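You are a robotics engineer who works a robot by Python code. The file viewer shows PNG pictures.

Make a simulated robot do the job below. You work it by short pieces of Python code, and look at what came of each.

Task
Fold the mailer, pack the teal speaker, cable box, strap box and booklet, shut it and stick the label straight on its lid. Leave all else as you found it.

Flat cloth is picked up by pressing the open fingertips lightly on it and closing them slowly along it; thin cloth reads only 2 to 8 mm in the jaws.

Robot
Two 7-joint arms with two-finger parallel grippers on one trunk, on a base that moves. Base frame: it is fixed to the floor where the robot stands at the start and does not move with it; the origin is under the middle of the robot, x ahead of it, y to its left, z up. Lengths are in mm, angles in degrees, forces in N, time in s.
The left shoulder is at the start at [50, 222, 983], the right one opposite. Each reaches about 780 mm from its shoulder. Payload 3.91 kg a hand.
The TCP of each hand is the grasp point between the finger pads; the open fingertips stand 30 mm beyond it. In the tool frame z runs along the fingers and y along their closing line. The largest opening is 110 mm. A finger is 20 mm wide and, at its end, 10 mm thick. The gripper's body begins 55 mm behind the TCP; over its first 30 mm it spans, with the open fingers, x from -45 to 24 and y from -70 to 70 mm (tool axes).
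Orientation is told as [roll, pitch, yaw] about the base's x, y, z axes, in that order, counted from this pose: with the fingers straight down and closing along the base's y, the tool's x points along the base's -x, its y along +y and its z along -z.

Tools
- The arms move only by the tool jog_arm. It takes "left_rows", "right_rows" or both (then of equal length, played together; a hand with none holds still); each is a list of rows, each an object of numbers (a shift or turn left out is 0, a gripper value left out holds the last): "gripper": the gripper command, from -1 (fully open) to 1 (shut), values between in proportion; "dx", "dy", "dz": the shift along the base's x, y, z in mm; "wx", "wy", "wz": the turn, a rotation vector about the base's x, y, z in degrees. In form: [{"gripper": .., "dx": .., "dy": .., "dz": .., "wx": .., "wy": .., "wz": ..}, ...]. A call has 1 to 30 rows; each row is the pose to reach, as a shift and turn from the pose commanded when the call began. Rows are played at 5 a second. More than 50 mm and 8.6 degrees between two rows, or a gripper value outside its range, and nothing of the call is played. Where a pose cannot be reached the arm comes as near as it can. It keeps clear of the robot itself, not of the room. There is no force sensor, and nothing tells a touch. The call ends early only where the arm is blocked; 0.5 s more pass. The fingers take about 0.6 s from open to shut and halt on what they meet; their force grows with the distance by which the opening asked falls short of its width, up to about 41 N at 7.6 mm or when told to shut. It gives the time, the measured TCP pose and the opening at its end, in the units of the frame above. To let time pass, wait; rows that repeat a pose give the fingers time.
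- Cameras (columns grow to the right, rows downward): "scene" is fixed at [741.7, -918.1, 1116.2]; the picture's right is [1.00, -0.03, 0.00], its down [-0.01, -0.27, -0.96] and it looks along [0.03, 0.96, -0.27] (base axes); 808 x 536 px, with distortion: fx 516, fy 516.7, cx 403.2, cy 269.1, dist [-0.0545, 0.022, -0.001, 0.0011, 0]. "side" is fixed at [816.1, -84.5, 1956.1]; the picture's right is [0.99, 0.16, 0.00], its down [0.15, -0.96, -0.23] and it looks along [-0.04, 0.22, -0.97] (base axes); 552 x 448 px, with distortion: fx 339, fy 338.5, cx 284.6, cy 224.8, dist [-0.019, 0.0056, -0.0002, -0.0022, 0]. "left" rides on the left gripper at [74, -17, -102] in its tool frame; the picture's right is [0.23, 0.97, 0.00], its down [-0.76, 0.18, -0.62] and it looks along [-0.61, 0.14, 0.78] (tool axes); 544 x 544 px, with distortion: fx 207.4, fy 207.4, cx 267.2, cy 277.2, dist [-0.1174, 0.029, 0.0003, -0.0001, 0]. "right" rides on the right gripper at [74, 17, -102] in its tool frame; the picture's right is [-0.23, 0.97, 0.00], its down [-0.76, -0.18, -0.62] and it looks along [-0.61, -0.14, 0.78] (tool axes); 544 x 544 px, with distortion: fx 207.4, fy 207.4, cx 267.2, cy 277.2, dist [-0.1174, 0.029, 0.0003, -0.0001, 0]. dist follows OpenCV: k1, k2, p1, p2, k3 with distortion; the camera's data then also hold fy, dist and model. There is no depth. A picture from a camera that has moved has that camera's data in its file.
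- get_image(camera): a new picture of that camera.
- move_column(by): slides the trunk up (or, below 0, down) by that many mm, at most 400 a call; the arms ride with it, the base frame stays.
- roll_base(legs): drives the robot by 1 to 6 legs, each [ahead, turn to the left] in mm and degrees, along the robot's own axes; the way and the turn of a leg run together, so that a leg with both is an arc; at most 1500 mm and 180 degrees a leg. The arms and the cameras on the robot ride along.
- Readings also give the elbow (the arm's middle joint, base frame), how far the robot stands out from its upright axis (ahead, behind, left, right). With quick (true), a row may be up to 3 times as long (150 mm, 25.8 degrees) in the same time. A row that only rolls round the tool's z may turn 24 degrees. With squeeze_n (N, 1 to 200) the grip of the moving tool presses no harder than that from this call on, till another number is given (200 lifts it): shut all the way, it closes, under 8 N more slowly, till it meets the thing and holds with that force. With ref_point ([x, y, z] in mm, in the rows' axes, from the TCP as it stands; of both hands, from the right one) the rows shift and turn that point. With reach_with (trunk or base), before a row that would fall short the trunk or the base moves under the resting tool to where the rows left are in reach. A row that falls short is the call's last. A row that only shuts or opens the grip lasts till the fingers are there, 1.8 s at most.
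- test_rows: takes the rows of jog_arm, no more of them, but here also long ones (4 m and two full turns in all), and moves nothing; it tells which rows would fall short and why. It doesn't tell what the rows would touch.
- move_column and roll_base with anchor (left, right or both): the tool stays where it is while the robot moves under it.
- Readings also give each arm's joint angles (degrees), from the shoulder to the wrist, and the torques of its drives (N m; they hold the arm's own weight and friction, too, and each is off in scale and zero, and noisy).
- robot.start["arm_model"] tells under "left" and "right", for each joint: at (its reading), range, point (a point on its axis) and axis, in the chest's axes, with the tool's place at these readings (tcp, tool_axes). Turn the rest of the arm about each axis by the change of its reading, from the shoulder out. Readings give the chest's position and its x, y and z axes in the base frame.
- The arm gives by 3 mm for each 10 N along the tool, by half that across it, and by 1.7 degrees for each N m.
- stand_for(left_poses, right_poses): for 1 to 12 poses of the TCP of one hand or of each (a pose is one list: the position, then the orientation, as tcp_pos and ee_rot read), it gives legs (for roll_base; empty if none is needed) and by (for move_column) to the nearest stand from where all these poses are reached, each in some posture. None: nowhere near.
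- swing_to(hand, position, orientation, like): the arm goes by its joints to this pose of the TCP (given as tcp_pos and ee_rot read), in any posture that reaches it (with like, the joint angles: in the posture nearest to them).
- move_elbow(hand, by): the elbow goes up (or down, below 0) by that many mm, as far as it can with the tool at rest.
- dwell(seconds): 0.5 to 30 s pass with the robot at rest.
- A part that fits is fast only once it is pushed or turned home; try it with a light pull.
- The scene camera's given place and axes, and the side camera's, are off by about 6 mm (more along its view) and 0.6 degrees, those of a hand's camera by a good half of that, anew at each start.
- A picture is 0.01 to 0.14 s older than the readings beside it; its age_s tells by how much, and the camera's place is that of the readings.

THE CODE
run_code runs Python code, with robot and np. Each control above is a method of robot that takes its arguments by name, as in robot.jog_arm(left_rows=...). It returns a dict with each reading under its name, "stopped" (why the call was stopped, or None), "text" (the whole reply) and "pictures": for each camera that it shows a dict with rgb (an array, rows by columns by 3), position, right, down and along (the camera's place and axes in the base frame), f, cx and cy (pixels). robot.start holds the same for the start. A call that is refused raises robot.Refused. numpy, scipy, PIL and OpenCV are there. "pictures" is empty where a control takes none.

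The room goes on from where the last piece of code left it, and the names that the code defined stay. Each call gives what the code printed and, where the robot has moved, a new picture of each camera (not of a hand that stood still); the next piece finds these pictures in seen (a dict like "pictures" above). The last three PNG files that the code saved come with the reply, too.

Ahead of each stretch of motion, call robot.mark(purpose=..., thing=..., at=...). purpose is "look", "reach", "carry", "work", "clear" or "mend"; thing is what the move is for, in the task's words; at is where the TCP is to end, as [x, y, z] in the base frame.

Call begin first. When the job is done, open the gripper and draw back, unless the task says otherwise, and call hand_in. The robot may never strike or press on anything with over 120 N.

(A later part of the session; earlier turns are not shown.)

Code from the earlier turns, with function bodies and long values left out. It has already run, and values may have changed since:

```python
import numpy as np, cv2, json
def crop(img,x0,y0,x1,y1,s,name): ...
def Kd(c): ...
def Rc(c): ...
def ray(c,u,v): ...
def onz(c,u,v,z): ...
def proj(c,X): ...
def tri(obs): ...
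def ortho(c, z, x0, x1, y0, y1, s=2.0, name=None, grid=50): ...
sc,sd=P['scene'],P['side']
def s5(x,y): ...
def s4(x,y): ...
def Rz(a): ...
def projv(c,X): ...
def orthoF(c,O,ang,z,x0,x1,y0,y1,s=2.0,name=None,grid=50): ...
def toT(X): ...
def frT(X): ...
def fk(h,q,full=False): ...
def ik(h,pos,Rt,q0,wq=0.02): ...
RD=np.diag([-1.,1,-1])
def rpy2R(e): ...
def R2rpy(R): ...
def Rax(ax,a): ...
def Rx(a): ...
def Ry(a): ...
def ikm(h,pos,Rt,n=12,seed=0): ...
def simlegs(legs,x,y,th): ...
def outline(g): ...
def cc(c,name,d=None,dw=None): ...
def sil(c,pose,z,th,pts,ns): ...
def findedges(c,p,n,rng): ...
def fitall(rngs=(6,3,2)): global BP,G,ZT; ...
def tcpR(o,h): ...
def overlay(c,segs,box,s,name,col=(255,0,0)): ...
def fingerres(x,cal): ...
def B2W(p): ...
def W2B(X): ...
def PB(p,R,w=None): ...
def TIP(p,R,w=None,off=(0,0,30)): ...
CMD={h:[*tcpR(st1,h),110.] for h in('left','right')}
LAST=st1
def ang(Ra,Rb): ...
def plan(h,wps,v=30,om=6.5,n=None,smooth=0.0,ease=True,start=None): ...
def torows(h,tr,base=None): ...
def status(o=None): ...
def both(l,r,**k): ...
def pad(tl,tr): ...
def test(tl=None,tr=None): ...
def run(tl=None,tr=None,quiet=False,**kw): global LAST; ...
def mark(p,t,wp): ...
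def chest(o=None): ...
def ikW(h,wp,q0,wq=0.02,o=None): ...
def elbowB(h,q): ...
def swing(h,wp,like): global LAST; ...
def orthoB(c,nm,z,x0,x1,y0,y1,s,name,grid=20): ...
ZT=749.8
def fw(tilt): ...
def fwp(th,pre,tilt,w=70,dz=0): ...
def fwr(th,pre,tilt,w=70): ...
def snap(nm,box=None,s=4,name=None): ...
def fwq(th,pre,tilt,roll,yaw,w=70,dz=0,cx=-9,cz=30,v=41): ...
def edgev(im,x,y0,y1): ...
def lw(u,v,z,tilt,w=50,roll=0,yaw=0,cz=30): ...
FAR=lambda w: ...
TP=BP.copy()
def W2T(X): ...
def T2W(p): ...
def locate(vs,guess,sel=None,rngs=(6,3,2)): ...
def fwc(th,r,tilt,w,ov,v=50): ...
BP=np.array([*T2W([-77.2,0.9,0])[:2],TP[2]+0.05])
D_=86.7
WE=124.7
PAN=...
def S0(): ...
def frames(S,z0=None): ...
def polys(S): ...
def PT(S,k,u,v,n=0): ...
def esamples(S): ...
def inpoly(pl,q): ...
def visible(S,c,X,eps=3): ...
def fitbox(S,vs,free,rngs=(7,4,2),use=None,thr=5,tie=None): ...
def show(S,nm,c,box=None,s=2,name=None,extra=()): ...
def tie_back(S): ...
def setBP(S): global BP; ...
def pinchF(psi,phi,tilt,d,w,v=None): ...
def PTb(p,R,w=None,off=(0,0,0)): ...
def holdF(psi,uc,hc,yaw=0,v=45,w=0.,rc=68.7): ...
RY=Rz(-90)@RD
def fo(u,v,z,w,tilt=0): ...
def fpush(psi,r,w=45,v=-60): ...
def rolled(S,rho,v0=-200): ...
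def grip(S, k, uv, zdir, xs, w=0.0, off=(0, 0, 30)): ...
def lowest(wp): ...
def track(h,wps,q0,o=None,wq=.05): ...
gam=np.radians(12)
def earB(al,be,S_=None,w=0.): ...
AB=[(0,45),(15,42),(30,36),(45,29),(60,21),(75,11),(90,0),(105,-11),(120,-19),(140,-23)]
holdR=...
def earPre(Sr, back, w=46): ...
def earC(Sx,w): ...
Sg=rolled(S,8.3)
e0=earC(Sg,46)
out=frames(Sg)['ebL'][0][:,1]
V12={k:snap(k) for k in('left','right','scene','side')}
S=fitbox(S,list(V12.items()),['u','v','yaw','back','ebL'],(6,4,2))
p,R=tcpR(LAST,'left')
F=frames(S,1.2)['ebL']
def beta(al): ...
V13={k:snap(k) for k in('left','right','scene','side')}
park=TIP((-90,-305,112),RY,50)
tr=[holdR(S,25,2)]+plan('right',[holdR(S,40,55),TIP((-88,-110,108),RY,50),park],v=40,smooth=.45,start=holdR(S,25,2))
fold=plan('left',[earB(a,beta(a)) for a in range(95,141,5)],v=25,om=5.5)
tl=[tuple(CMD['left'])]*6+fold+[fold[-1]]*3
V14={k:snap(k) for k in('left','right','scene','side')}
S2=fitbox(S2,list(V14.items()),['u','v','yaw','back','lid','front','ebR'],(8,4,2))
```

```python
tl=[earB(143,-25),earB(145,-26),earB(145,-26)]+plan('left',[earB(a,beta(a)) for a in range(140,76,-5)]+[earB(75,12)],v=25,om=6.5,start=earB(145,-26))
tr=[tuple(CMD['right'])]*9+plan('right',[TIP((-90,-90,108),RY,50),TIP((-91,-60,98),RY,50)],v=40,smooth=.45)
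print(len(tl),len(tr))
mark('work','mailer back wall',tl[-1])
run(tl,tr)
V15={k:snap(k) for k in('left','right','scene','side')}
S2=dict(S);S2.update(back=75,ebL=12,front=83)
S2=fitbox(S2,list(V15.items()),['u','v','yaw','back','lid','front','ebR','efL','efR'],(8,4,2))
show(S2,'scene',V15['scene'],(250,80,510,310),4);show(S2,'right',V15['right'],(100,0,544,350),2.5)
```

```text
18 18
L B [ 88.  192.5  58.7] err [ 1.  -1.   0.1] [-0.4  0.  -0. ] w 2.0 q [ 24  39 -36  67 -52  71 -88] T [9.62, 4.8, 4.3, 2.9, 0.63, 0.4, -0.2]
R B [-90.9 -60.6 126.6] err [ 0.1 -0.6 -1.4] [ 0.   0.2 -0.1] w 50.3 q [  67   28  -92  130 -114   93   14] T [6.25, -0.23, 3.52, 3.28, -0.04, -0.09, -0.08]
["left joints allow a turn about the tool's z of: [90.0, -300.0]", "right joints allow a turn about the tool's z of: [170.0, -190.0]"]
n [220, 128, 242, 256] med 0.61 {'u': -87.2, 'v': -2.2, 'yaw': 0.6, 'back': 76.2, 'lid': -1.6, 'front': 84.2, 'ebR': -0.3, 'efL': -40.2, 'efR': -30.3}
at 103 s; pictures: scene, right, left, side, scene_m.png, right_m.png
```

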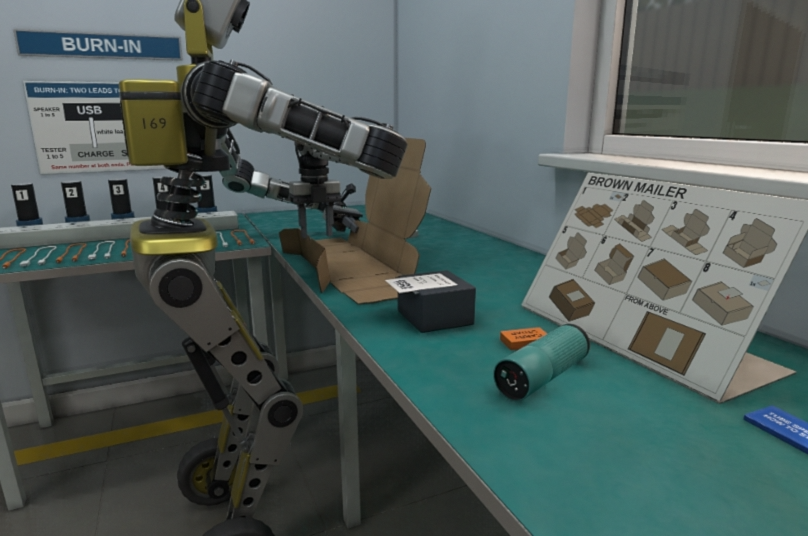

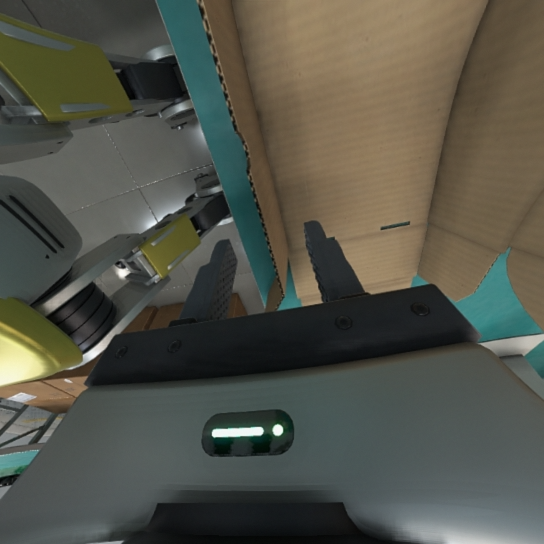

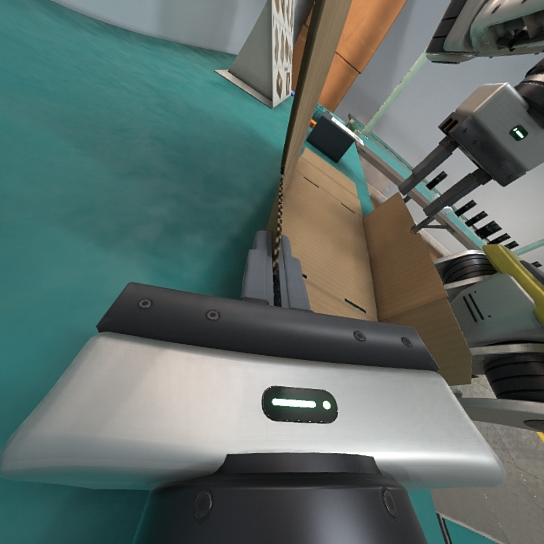

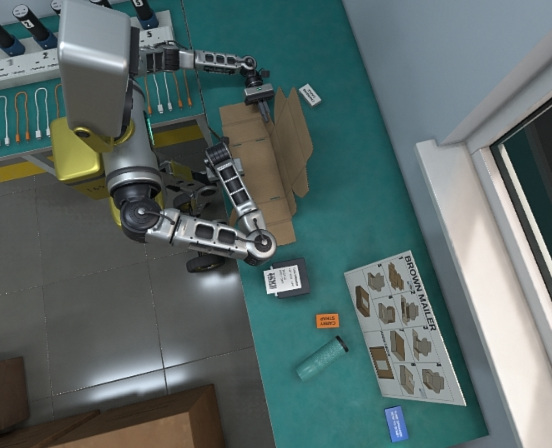

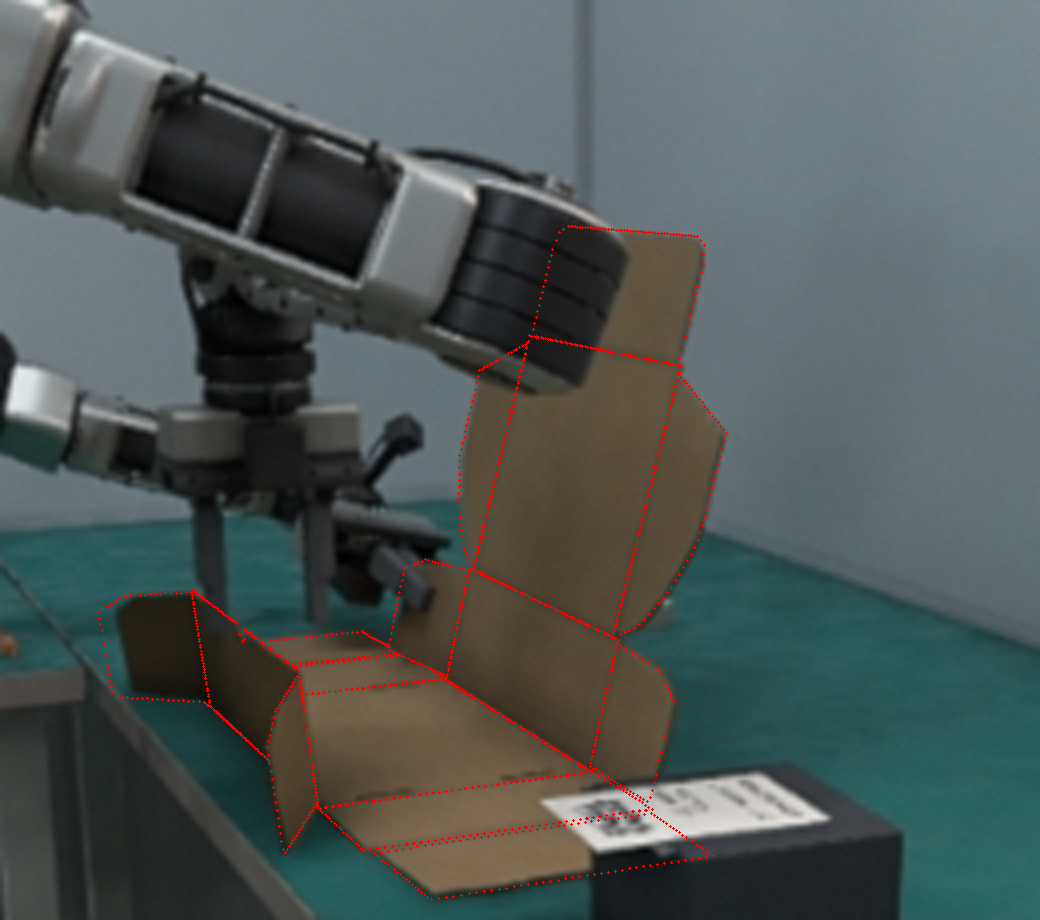

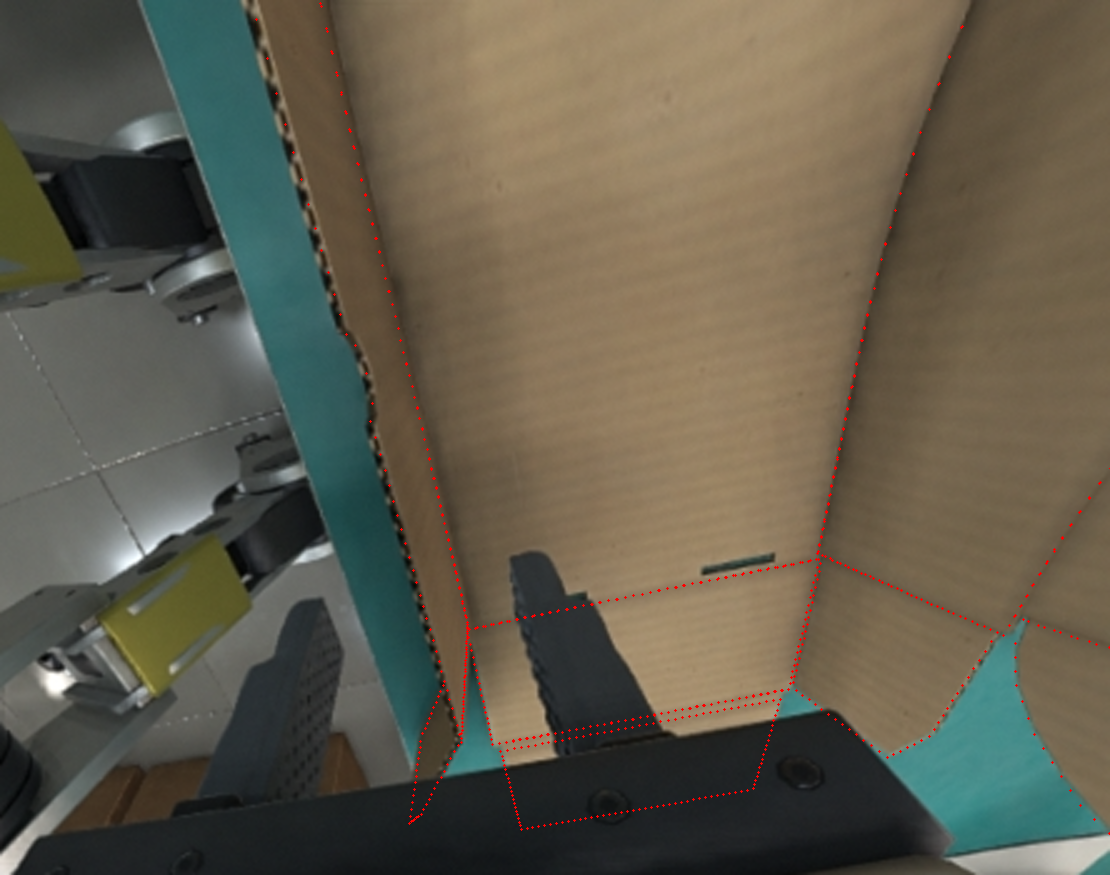

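```python
S.update(u=-87.2,v=-2.2,yaw=0.6,back=75,ebL=11,front=90,efL=-28,efR=-30,lid=-1.5);setBP(S)
def boxpts(x0,x1,y0,y1,z0,z1,d=7):
    g=[np.linspace(a,b,max(2,int(np.ceil(abs(b-a)/d))+1)) for a,b in((x0,x1),(y0,y1),(z0,z1))]
    X=np.stack(np.meshgrid(*g,indexing='ij'),-1).reshape(-1,3)
    m=(np.isclose(X[:,0],x0)|np.isclose(X[:,0],x1)|np.isclose(X[:,1],y0)|np.isclose(X[:,1],y1)|np.isclose(X[:,2],z0)|np.isclose(X[:,2],z1));return X[m]
def sph(c,r,n=150):
    i=np.arange(n)+.5;ph=np.arccos(1-2*i/n);th=np.pi*(1+5**.5)*i;return np.array(c)+r*np.c_[np.cos(th)*np.sin(ph),np.sin(th)*np.sin(ph),np.cos(ph)]
FING=np.r_[boxpts(-10,10,0,10,5,30,4),boxpts(-10,10,0,16,-20,5,5),boxpts(-11,11,0,20,-55,-20,6)]
CYL=np.array([[43*np.cos(a),43*np.sin(a),z] for a in np.linspace(0,6.28,28) for z in np.arange(-160,-104,8)])
BODY=np.r_[boxpts(-24,24,-69,69,-105,-55),boxpts(-45,-24,-24,24,-100,-55),CYL,sph((0,0,-190),56,350)]
def parts(h,wp):
    p,R,w=wp;w=max(w or 0,0);cy=-17 if h=='left' else 17
    d={'f+':FING+[0,w/2,0],'f-':FING*[1,-1,1]-[0,w/2,0],'body':BODY,'cam':np.r_[sph((82,cy,-112),26),np.linspace([75,cy,-115],[35,cy*.5,-135],6)]}
    return {k:v@R.T+p for k,v in d.items()}
def pdist(S_,k,X,F=None):
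    R,t=(F or frames(S_,1.2))[k];q=(X-t)@R;pl=np.array(PAN[k][3],float);d2=np.full(len(q),1e12)
    for i in range(len(pl)):
        a,b=pl[i],pl[i-1];ab=b-a;s=np.clip((q[:,:2]-a)@ab/(ab@ab),0,1);d2=np.minimum(d2,((q[:,:2]-a-s[:,None]*ab)**2).sum(1))
    d2[inpoly(pl,q)]=0;return np.sqrt(d2+q[:,2]**2)-1.2
from scipy.spatial import cKDTree
OBST={}
def clear(h,wp,S_,skip=(),other=None,n=3):
    F=frames(S_,1.2);pp=parts(h,wp);out=[]
    for pk,X in pp.items():
        out.append((X[:,2].min()-ZT,pk,'table'))
        for k in PAN:
            if (pk,k) in skip or k in skip: continue
            out.append((pdist(S_,k,X,F).min(),pk,k))
        for k,tree in OBST.items(): out.append((tree.query(X)[0].min(),pk,k))
    if other is not None:
        tr_=cKDTree(np.concatenate(list(parts('left' if h=='right' else 'right',other).values())))
        for pk,X in pp.items(): out.append((tr_.query(X)[0].min(),pk,'other'))
    out.sort();return ' '.join(f'{a}/{b}:{d:.0f}' for d,a,b in out[:n])
def touch(h,wp,S_,k,side,fs=('f+','f-'),gap=0.):
    R,t=frames(S_,1.2)[k];X=np.concatenate([parts(h,wp)[f] for f in fs]);q=(X-t)@R;m=inpoly(PAN[k][3],q)
    d=(q[m,2]*side).min();return (wp[0]+R[:,2]*side*(1.2+gap-d),wp[1],wp[2])
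def holdR(S_,w=0.,dz=0,v=-90): return grip({**S_,'front':90},'front',(-D_-40-dz,v),(1,0),1,w)
def backear(S_,s,be,psi,ga,w,a,b,al=None):
    # s=+1 left, -1 right; outer finger's tip centre at (a,b) on the ear's outer face
    n='L' if s>0 else 'R';h='left' if s>0 else 'right';S2=dict(S_);S2['eb'+n]=psi
    if al is not None: S2['back']=al
    g=np.radians(ga);_,R,_=grip(S2,'eb'+n,(136,s*165),(-np.sin(g),-s*np.cos(g)),s)
    S2['eb'+n]=be;tip=PT(S2,'eb'+n,D_+b,s*(WE+a),-1.2);wp=(tip-R@np.array([0,-s*max(w,2.4)/2,30]),R,w)
    return (touch(h,wp,S2,'eb'+n,-1,('f-' if s>0 else 'f+',)) if w>0 else wp),S2
EB=[(20,20,12,0,41,49.3,75),(33,33,12,0,41,49.3,75),(45,45,12,0,41,49.3,75),(55,55,20,14,42,42,75),(68,68,32,20,44,32,75),(82,80,44,26,47,22,75),(96,88,53,32,50,15,75),(112,90,56,36,53,14,73),(128,90,56,36,54,14,71),(144,90,56,36,55,14,69),(158,90,56,36,55,14,67),(169,90,56,36,55,14,66)]
hr=holdR(S);ebw=[]
for e in EB:
    wp,S2=backear(S,1,*e);ebw.append(wp);print(e,W2B(wp[0]).round(),clear('left',wp,S2,[('f-','ebL')]+([('f+','ebL')] if e[3]==0 else []),hr,4))
for q,e in track('left',ebw,LAST['left_joint angles']): print(q,e)
```

```text
(20, 20, 12, 0, 41, 49.3, 75) [ 78. 191.  61.] body/iL:27 body/table:29 f+/back:38 f-/back:38
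(33, 33, 12, 0, 41, 49.3, 75) [ 64. 184.  64.] body/iL:34 body/table:37 f+/back:38 f-/back:38
(45, 45, 12, 0, 41, 49.3, 75) [ 53. 174.  67.] f+/back:38 f-/back:38 body/ebL:40 body/iL:41
(55, 55, 20, 14, 42, 42, 75) [ 41. 160.  67.] f+/ebL:12 f-/back:37 body/ebL:38 f-/oL:38
(68, 68, 32, 20, 44, 32, 75) [ 34. 143.  65.] f+/ebL:18 f-/oL:32 body/ebL:33 f-/table:34
(82, 80, 44, 26, 47, 22, 75) [ 30. 124.  60.] f+/ebL:22 f-/oL:26 f-/floor:27 f+/floor:28
(96, 88, 53, 32, 50, 15, 75) [ 31. 106.  56.] f-/oL:22 f-/floor:22 f+/floor:22 f+/ebL:24
(112, 90, 56, 36, 53, 14, 73) [33. 91. 58.] f+/ebL:20 f+/floor:24 f-/floor:24 f-/oL:25
(128, 90, 56, 36, 54, 14, 71) [40. 78. 58.] f+/ebL:12 f+/floor:24 f-/floor:24 f+/table:27
(144, 90, 56, 36, 55, 14, 69) [49. 67. 57.] f+/ebL:8 f+/floor:23 f-/floor:23 f+/table:25
(158, 90, 56, 36, 55, 14, 67) [60. 59. 54.] f+/ebL:6 cam/lid:16 f-/back:19 f+/back:19
(169, 90, 56, 36, 55, 14, 66) [69. 55. 51.] f+/ebL:6 cam/lid:7 f-/back:10 f+/back:10
[ 15.  44. -33.  80. -53.  56. -83.] 0.0
[  6.  50. -33.  96. -57.  34. -75.] 0.1
[  9.  58. -48. 107. -62.   8. -63.] 0.2
[ 40.  64. -87. 117. -16. -20. -94.] 0.3
[  49.   56.  -92.  124.    7.  -48. -104.] 0.1
[  53.   45.  -91.  122.   23.  -69. -103.] 0.0
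[  55.   37.  -89.  116.   34.  -80. -100.] 0.0
[  56.   33.  -87.  112.   41.  -83. -100.] 0.0
[  56.   30.  -86.  108.   44.  -84. -102.] 0.0
[  57.   27.  -85.  104.   47.  -84. -103.] 0.0
[  58.   24.  -84.   99.   49.  -84. -106.] 0.0
[  58.   23.  -84.   96.   51.  -83. -108.] 0.0
at 103 s; pictures: none, as the robot has not moved
```

```python
EB=[(20,20,12,0,41,49.3,75),(30,30,12,0,41,49.3,75),(42,40,20,14,42,43,75),(55,52,31,20,44,33,75),(68,66,41,24,46,25,75),(82,79,49,28,48,19,75),(96,88,55,32,51,15,75),(112,90,56,36,53,14,73),(128,90,56,36,54,14,71),(144,90,56,36,55,14,69),(158,90,55,36,55,14,67),(170,90,54,36,55,14,66)]
ebw=[backear(S,1,*e)[0] for e in EB]
tr=plan('right',[holdR(S,48,45,-85),holdR(S,40,5),holdR(S,10,0)],v=25,smooth=.3)+[holdR(S)]*2
tl0=plan('left',ebw[:2],n=len(tr))
tl1=plan('left',ebw[2:],v=12,om=6.5,start=tl0[-1])
print(len(tr),len(tl1));test(tl0+tl1,tr)
mark('reach','mailer front wall',tr[-1])
run(tl0,tr)
mark('work','mailer back ear',tl1[-1])
run(tl1+[tl1[-1]]*2,None)
V16={k:snap(k) for k in('left','right','scene','side')}
S2=dict(S);S2.update(back=67,ebL=168)
S2=fitbox(S2,list(V16.items()),['u','v','yaw','back','lid','ebL'],(8,4,2))
show(S2,'scene',V16['scene'],(250,80,510,310),4);show(S2,'left',V16['left'],(50,0,544,350),2.2)
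```

```text
8 19
TEST every row is in reach
L B [ 67.  185.2  64.6] err [-0.1 -0.4  1.1] [-0.3  0.1 -0.3] w 2.0 q [  8  48 -32  92 -55  40 -77] T [7.42, 5.87, 4.23, 2.47, 0.3, -0.03, -0.08]
R B [-85.3 -88.9  71.6] err [1.4 1.1 0.4] [ 0.3 -0.1  0.3] w 2.4 q [  62   36  -97  127 -122   85    5] T [5.31, 1.3, 2.68, 3.45, 0.22, -0.14, 0.03]
["left joints allow a turn about the tool's z of: [100.0, -330.0]", "right joints allow a turn about the tool's z of: [190.0, -200.0]"]
L B [68.9 54.1 49.8] err [-0.1 -0.  -0.7] [-0.   0.1  0.3] w 36.3 q [  40   18  -62   96 -147   94   60] T [11.11, -1.03, 4.56, 3.65, 0.02, -0.16, -0.12]
R B [-85.8 -88.9  71.6] err [0.9 1.1 0.4] [0.2 0.1 0.2] w 2.4 q [  62   36  -98  127 -123   85    5] T [5.73, 0.8, 2.74, 3.12, 0.05, 0.01, -0.01]
["left joints allow a turn about the tool's z of: [260.0, -120.0]"]
n [155, 41, 210, 211] med 0.54 {'u': -89.1, 'v': -5.2, 'yaw': 1.1, 'back': 47.3, 'lid': 22.0, 'ebL': 164.7}
at 109 s; pictures: scene, right, left, side, scene_m.png, left_m.png
```

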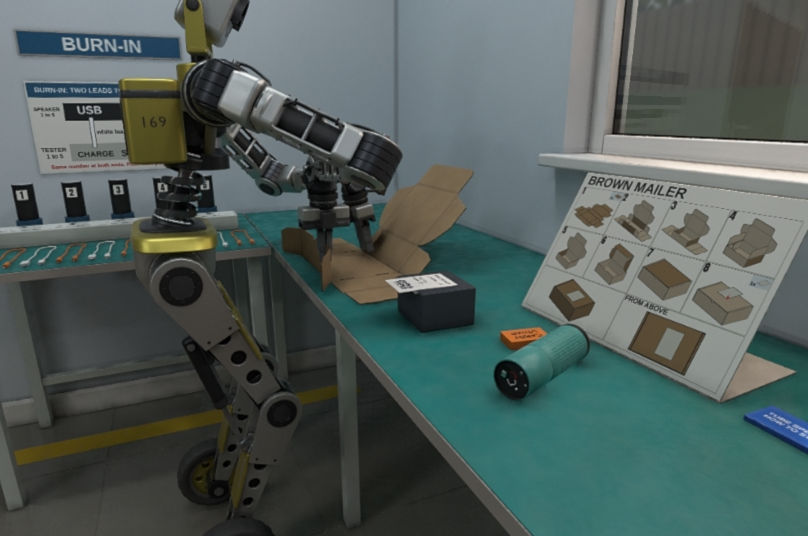

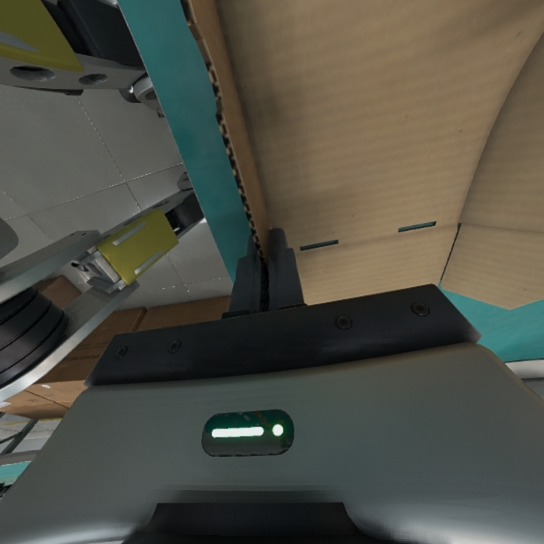

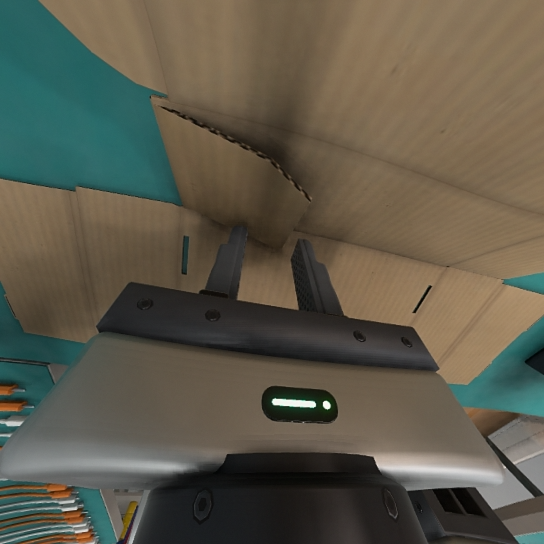

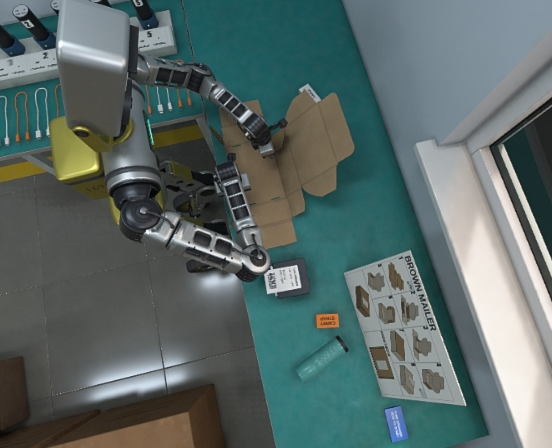

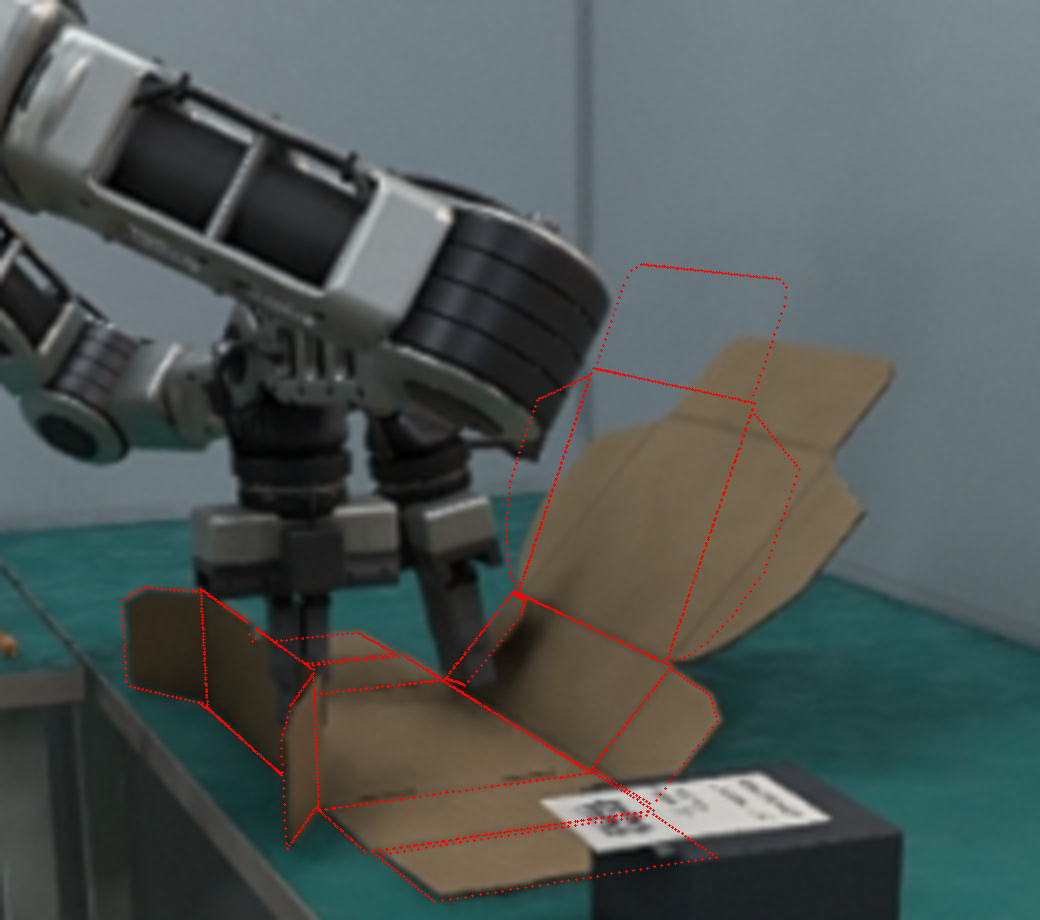

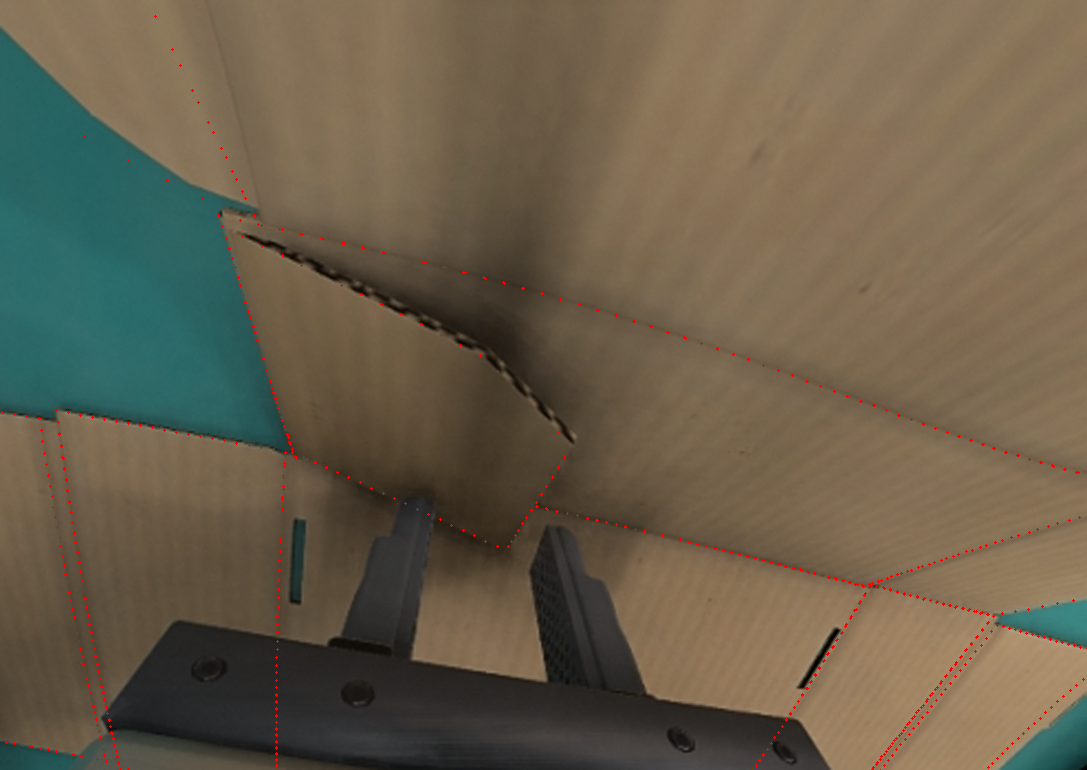

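```python
ret=[backear(S,1,*e)[0] for e in[(156,90,55,36,55,15,67),(140,90,56,38,55,17,70),(122,90,58,42,55,20,72),(103,90,60,48,55,24,74),(86,90,62,52,55,28,74),(70,90,64,56,55,32,74)]]
tl=plan('left',ret,v=15)
mark('clear','mailer back ear',tl[-1])
run(tl,None)
V17={k:snap(k) for k in('left','right','scene','side')}
crop(V17['scene']['rgb'],250,80,510,310,4,'a.png')
```

```text
L B [ 44.  124.9  73.2] err [-0.  -0.3 -1.1] [0.2 0.  0.1] w 56.2 q [  40   32  -61  110 -139   95   60] T [11.59, 1.07, 5.3, 3.21, 0.09, 0.03, -0.13]
R B [-85.7 -89.4  71.1] err [ 1.   0.6 -0.1] [0.1 0.3 0.2] w 2.4 q [  62   35  -98  127 -123   85    5] T [5.56, 2.62, 3.03, 3.43, -0.11, -0.6, -0.11]
["left joints allow a turn about the tool's z of: [270.0, -130.0]"]
at 111 s; pictures: scene, left, side, a.png
```

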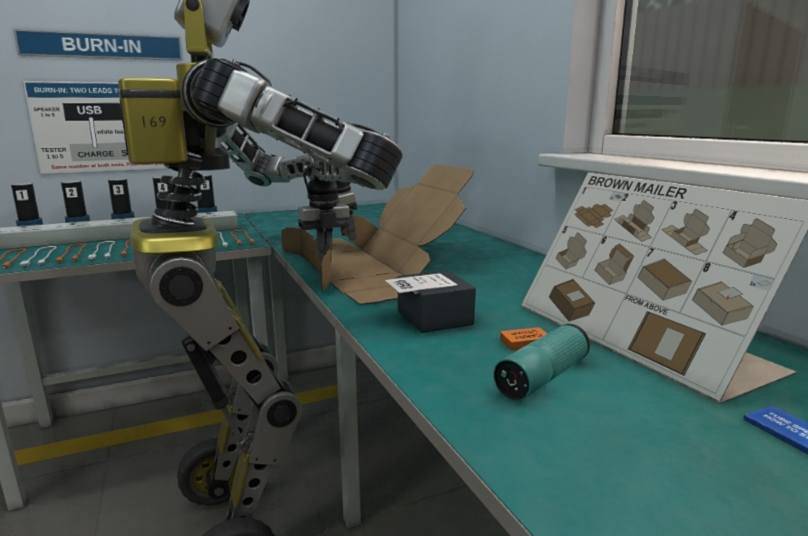

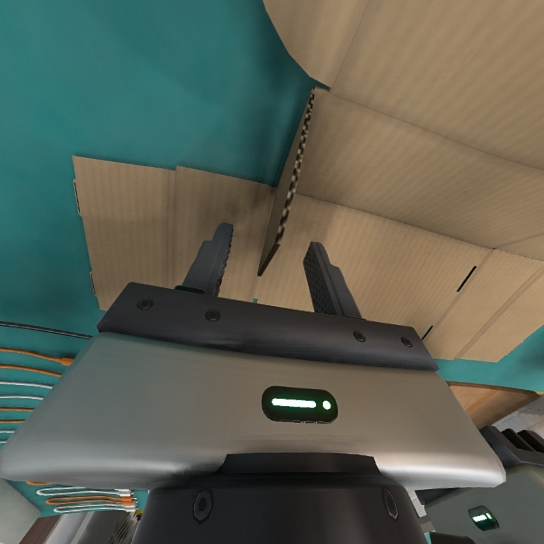

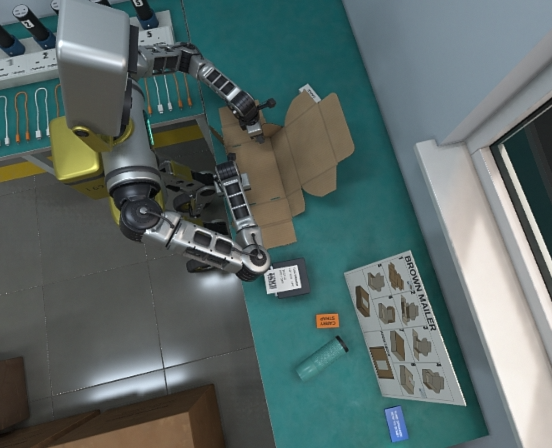

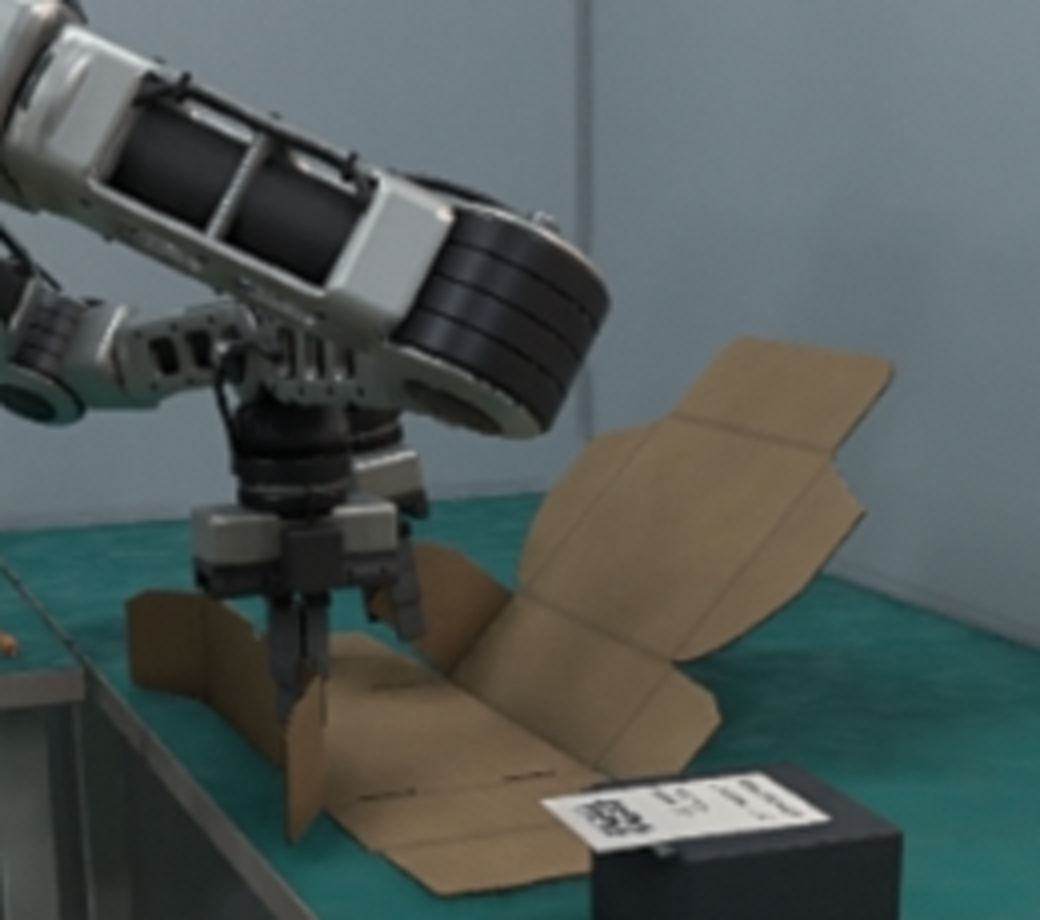

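```python
S.update(back=47,lid=-1.5,ebL=87,ebR=0)
S=fitbox(S,list(V17.items()),['u','v','yaw','back','lid','ebL','tuck'],(8,4,2));setBP(S)
show(S,'left',V17['left'],(50,0,544,350),2.2)
# dispenser and label corners
c1,c2=cc(sd,'side'),cc(sc,'scene')
def it5(x,y): return (240+(x+.5)/5-.5,230+(y+.5)/5-.5)
for nme,a,b in[('lab front-left',(118,207),(421,320)),('lab front-right',(136,320),(477,371)),('lab back-right',(305,289),(712,338)),('lab back-left',(286,175),(645,293)),('disp back-right',(349,313),(783,349)),('disp front-right',(196,343),(567,379)),('disp back-left',(322,140),(670,283))]:
    X,e=tri([(c1,*it5(*a)),(c2,*s4(*b))]);print(nme,W2T(X).round(1),np.round(e,1))
OBST['disp']=cKDTree(np.array([T2W(p) for p in boxpts(-145,10,-485,-352,0,72,6)]))
def holdL(S_,al,w=0.,b=4.,a=62,ga=65,dz=0.):
    g=np.radians(ga);p,R,w=grip({**S_,'back':al,'ebL':88},'ebL',(D_+b,WE+a),(-np.sin(g),-np.cos(g)),1,w);return (p+[0,0,dz],R,w)
Sh=dict(S);Sh.update(v=S['v']+110,u=-90,yaw=0)
for al in(47,65,86):
    wp=holdL(Sh,al);print(al,W2T(wp[0]).round(),clear('left',wp,{**Sh,'back':al,'ebL':88},['ebL'],holdR(Sh),5),ikW('left',wp,LAST['left_joint angles'])[0].round())
print(ikW('right',holdR(Sh),LAST['right_joint angles'])[0].round())
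```

```text
n [158, 47, 294, 303] med 0.53 {'u': -88.6, 'v': -5.6, 'yaw': 1.4, 'back': 46.9, 'lid': -1.0, 'ebL': 87.5, 'tuck': 0.2}
lab front-left [-137.7 -384.9   73.3] [0.3 0.3]
lab front-right [-142.5 -459.7   72.2] [0.1 0.1]
lab back-right [ -29.2 -466.9   74.2] [0.8 0.8]
lab back-left [ -23.  -391.2   74. ] [1. 1.]
disp back-right [  -4.9 -488.8   72.2] [0.8 0.8]
disp front-right [-108.7 -482.8   70.9] [1.3 1.3]
disp back-left [   4.3 -372.6   70.7] [1.4 1.4]
47 [-37. 232.  75.] cam/dL:21 cam/lid:28 f-/oL:41 f-/floor:41 f+/floor:41 [  44.   36.  -52.   86. -114.  108.   35.]
65 [-58. 232.  61.] cam/dL:21 cam/lid:28 f-/oL:28 f+/floor:29 f-/floor:29 [  36.   47.  -54.  106. -123.   91.   43.]
86 [-76. 232.  38.] f-/oL:4 f+/floor:4 f-/floor:4 f+/oL:4 f-/table:6 [  27.   57.  -60.  120. -147.   70.   57.]
[  61.   13.  -96.  112. -121.   90.   13.]
at 111 s; pictures: left_m.png
```

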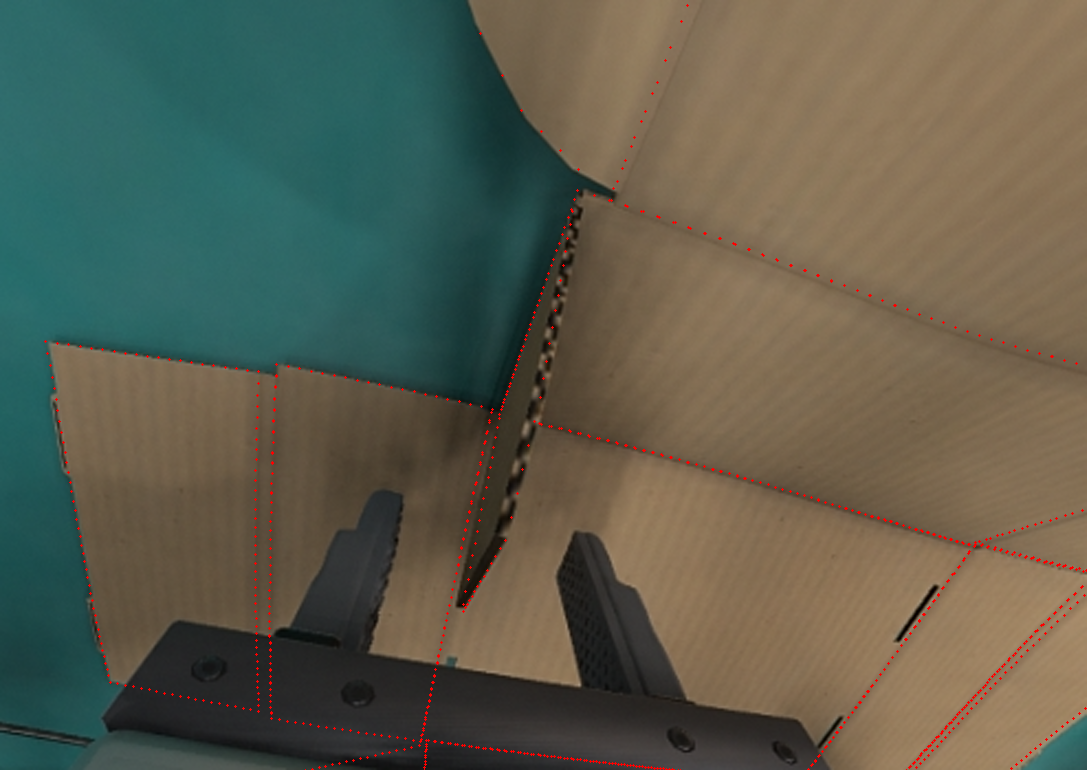

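```python
Sh=dict(S);Sh.update(v=95,u=-90,yaw=0)
def relmove(wp,Sa,Sb):
    (Ra,ta),(Rb,tb)=frames(Sa)['floor'],frames(Sb)['floor'];M=Rb@Ra.T;return (M@(wp[0]-ta)+tb,M@wp[1],wp[2])
def lerpS(Sa,Sb,t): return {k:Sa[k]+(Sb[k]-Sa[k])*t for k in Sa}
def ss(n): 
    t=np.arange(1,n+1)/n;return t*t*(3-2*t)*.6+t*.4
loc=plan('left',[holdL(S,47,40)],n=9)
tl=[relmove(w_,S,lerpS(S,Sh,t)) for w_,t in zip(loc,ss(9))];tr=[relmove(tuple(CMD['right']),S,lerpS(S,Sh,t)) for t in ss(9)]
print([clear('left',w_,S,n=1) for w_ in loc])
tl+=[holdL(Sh,47,15),holdL(Sh,47,0),holdL(Sh,47,0)]
up=plan('left',[holdL(Sh,a) for a in(55,65,75,86)],om=6,start=tl[-1])
test(tl+up,tr)
mark('carry','mailer',tr[-1]);run(tl,tr)
S=Sh;setBP(S)
mark('work','mailer back wall',up[-1]);run(up,None)
V18={k:snap(k) for k in('left','right','scene','side')}
S.update(back=86,ebL=88)
S=fitbox(S,list(V18.items()),['u','v','yaw','back','lid','ebR'],(8,4,2))
show(S,'left',V18['left'],(50,0,544,350),2.2);show(S,'scene',V18['scene'],(250,80,510,310),4)
```

```text
['f+/ebL:26', 'f+/ebL:25', 'f-/ebL:24', 'f-/ebL:23', 'f-/ebL:22', 'f-/ebL:20', 'f-/ebL:19', 'f-/ebL:18', 'f-/ebL:18']
TEST every row is in reach
L B [ 58.1 226.4  75.4] err [ 0.7 -0.3  0.5] [ 0.5  0.1 -0.3] w 2.0 q [  50   38  -62   86 -108  103   38] T [13.66, 1.81, 5.94, 2.22, 0.49, 0.01, 0.0]
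R B [-87.1  18.5  72.3] err [0.3 1.2 1.1] [-0.3 -0.1 -0.2] w 2.4 q [  60   14  -96  113 -121   91   14] T [5.94, -3.05, 3.26, 3.77, 0.2, -0.6, -0.13]
["left joints allow a turn about the tool's z of: [210.0, -140.0]", "right joints allow a turn about the tool's z of: [180.0, -200.0]"]
L B [ 14.4 129.   37. ] err [-0.   1.7 -0.5] [-0.  0. -0.] w 2.0 q [  30   56  -64  120 -148   71   59] T [8.37, 4.08, 5.29, 4.17, -0.01, -0.56, -0.09]
R B [-86.5 -83.9  72.3] err [-0.1  1.5  1.1] [-0.3 -0.1  0. ] w 2.4 q [  60   14  -96  113 -121   90   13] T [6.09, -3.05, 3.17, 3.27, 0.13, -0.19, -0.02]
["left joints allow a turn about the tool's z of: [270.0, -150.0]"]
n [136, 45, 242, 221] med 0.5 {'u': -89.9, 'v': 93.9, 'yaw': -0.4, 'back': 85.1, 'lid': -3.8, 'ebR': -1.6}
at 117 s; pictures: scene, right, left, side, left_m.png, scene_m.png
```

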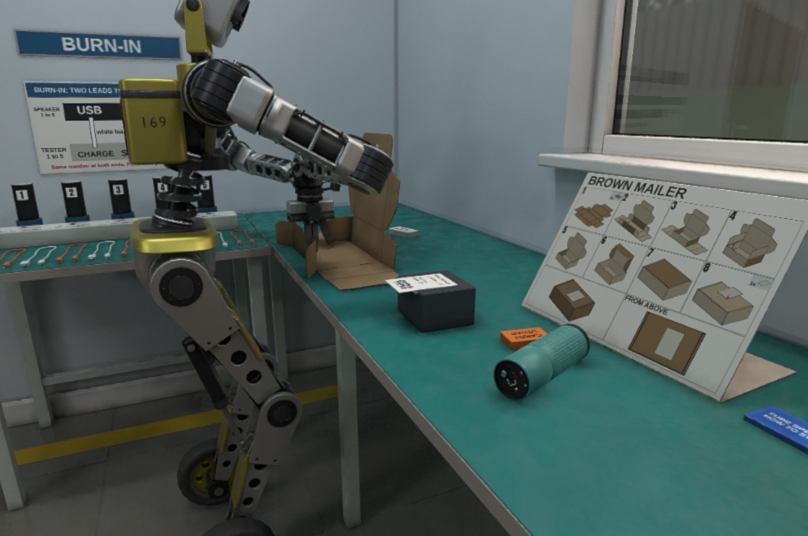

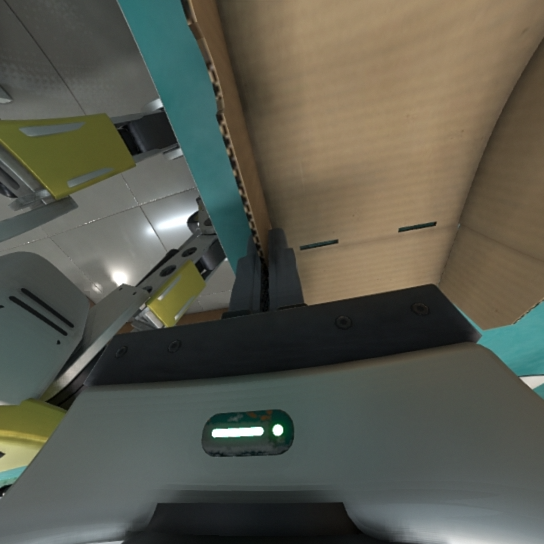

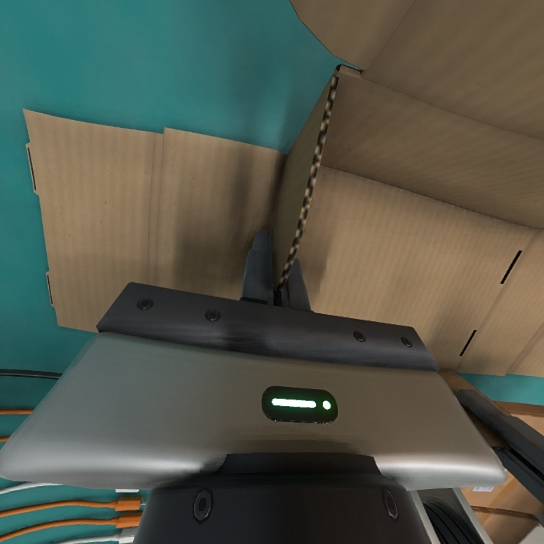

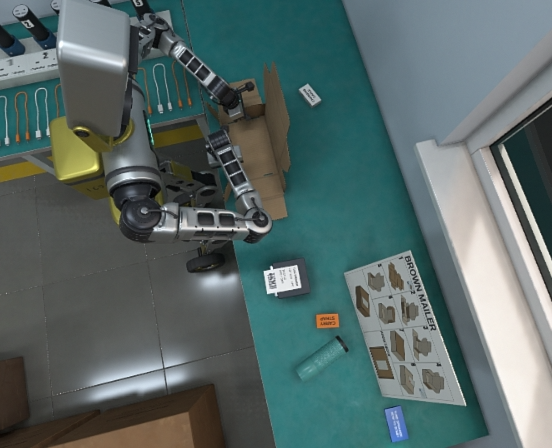

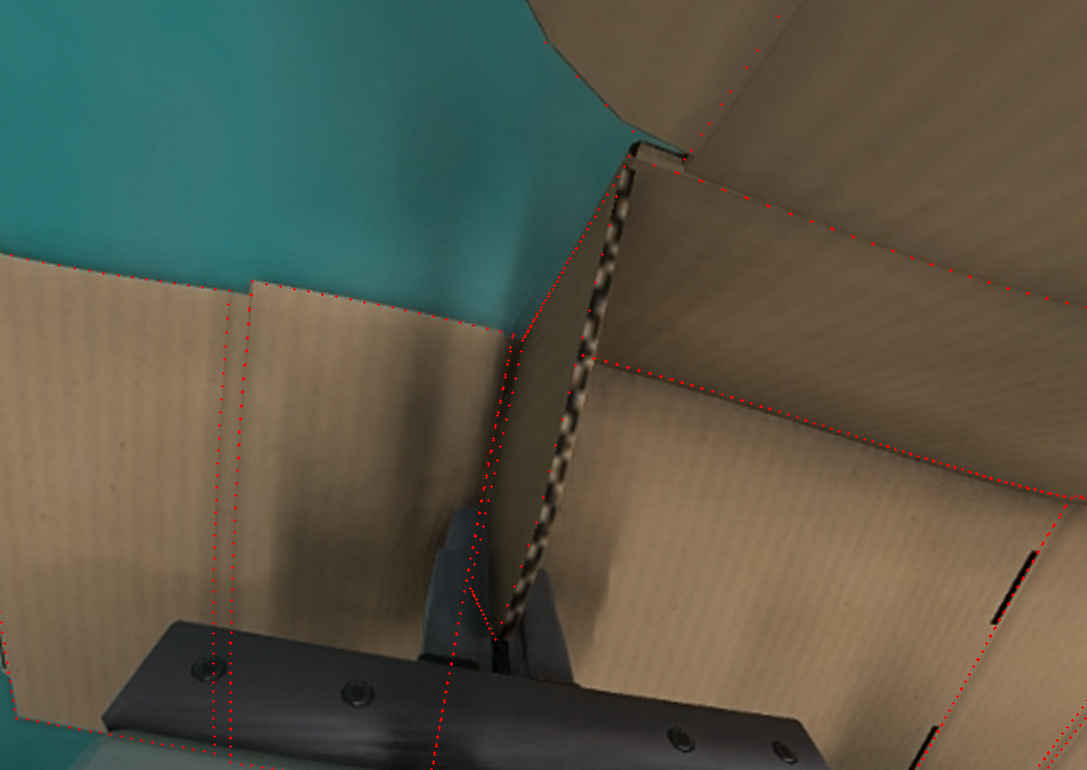

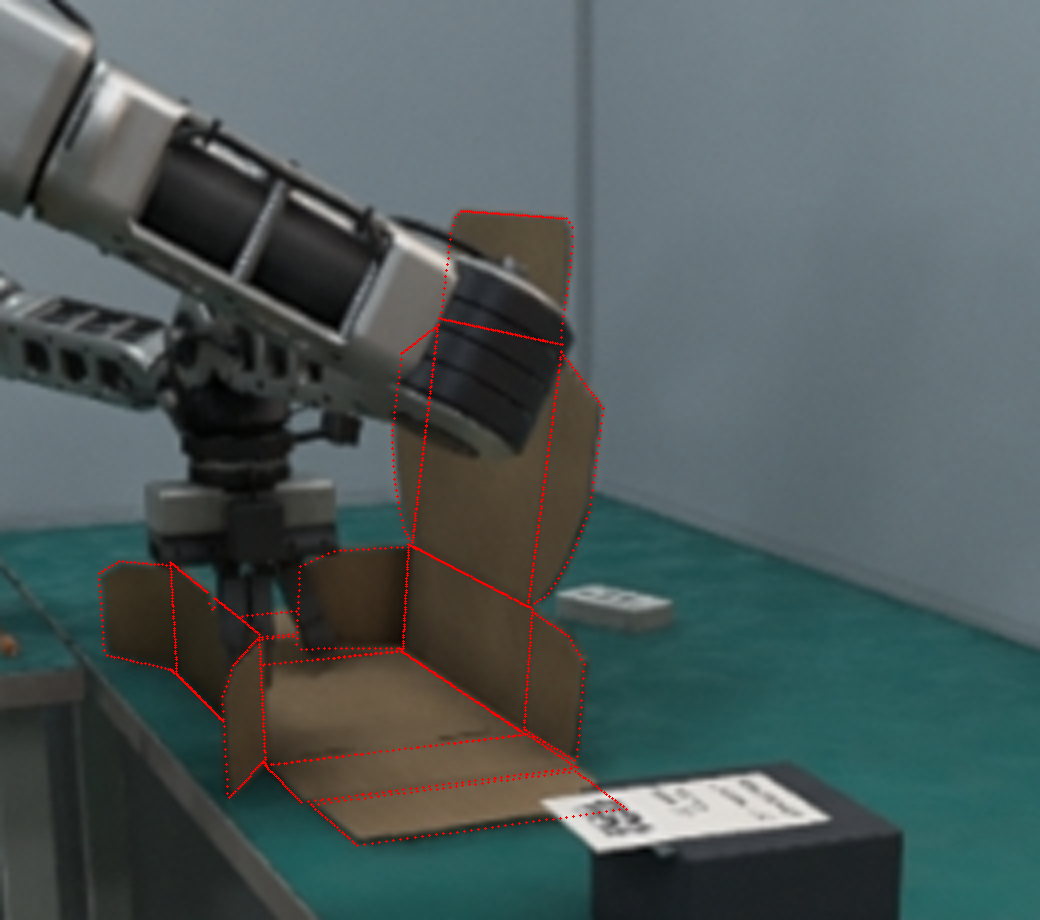

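```python
S.update(u=-90,v=94.5,yaw=-0.2,back=89,lid=-3.5,ebR=0);setBP(S)
def frontear(S_,s,be,yaw,w,a,z,fr=88,lean=0,f=None):
    n='L' if s>0 else 'R';h='left' if s>0 else 'right';S2={**S_,'front':fr,'ef'+n:be}
    R=Rz(BP[2])@Rx(-s*lean)@Rz(yaw)@RD;f=f or 'f-';sg=1 if f=='f+' else -1
    tip=PT(S2,'ef'+n,-D_-z,s*(WE+a),-1.2);tip[2]=ZT+z
    wp=(tip-R@np.array([0,sg*w/2,30]),R,w);p,R,w=touch(h,wp,S2,'ef'+n,-1,(f,));p[2]=wp[0][2];return (p,R,w),S2
anch=holdL(Sh,89,0,dz=-6.5);anch=(anch[0]+Rz(TP[2])@np.array([0,0,0]),anch[1],0.)
FE=[(-22,-95,50,52,10,88),(0,-85,44,53,10,89),(25,-66,40,54,10,90),(50,-45,38,54,10,90),(75,-24,38,54,10,90),(100,-6,38,55,10,88),(125,0,38,55,10,86),(150,0,38,55,10,83),(165,0,38,55,10,80),(173,0,38,55,10,78)]
few=[]
for e in FE:
    wp,S2=frontear(S,-1,*e);few.append(wp);print(e,W2B(wp[0]).round(),clear('right',wp,S2,[('f-','efR')],anch,5))
go=[TIP((-92,-95,38),RY,40),TIP((-98,-135,22),RY,56),TIP((-104,-168,10),Rz(-95)@RD,56)]
for wp in go: print(clear('right',wp,{**S,'front':84},n=4))
tr0=plan('right',go,v=25,smooth=.4);tr1=plan('right',few,v=15,om=7,start=tr0[-1])
tl=[holdL(Sh,87.5),holdL(Sh,89,dz=-1.5),holdL(Sh,89,dz=-4),anch]
test(tl,tr0+tr1);print(len(tr0),len(tr1))
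```

```text
(-22, -95, 50, 52, 10, 88) [ -88. -173.   40.] f+/oR:8 f+/table:10 f-/table:10 body/efR:14 f-/oR:24
(0, -85, 44, 53, 10, 89) [ -68. -176.   40.] f+/oR:8 f-/oR:8 f+/table:10 f-/table:10 body/efR:14
(25, -66, 40, 54, 10, 90) [ -47. -166.   40.] f+/oR:8 f-/oR:8 f+/table:10 f-/table:10 body/efR:14
(50, -45, 38, 54, 10, 90) [ -33. -148.   40.] f+/floor:8 f+/oR:8 f-/oR:8 f+/table:10 f-/table:10
(75, -24, 38, 54, 10, 90) [ -28. -124.   40.] f+/floor:8 f-/oR:8 f+/table:10 f-/table:10 f-/floor:12
(100, -6, 38, 55, 10, 88) [ -30. -100.   40.] f+/floor:8 f-/floor:8 f-/oR:8 f+/table:10 f-/table:10
(125, 0, 38, 55, 10, 86) [-38. -80.  40.] f+/floor:8 f-/floor:8 f+/table:10 f-/table:10 body/efR:12
(150, 0, 38, 55, 10, 83) [-52. -63.  40.] f+/floor:8 f-/floor:8 f+/efR:8 f+/table:10 f-/table:10
(165, 0, 38, 55, 10, 80) [-64. -56.  40.] f+/efR:7 f+/floor:8 f-/floor:8 f+/table:10 f-/table:10
(173, 0, 38, 55, 10, 78) [-71. -53.  40.] f+/front:6 f-/front:6 f+/floor:8 f-/floor:8 f+/efR:8
f-/front:15 f+/front:17 f-/efR:25 f+/efR:26
f-/efR:15 f+/efR:18 f+/front:18 f+/floor:20
f-/efR:6 f+/oR:8 f+/table:10 f-/table:10
TEST every row is in reach
7 21
at 117 s; pictures: scene, side
```

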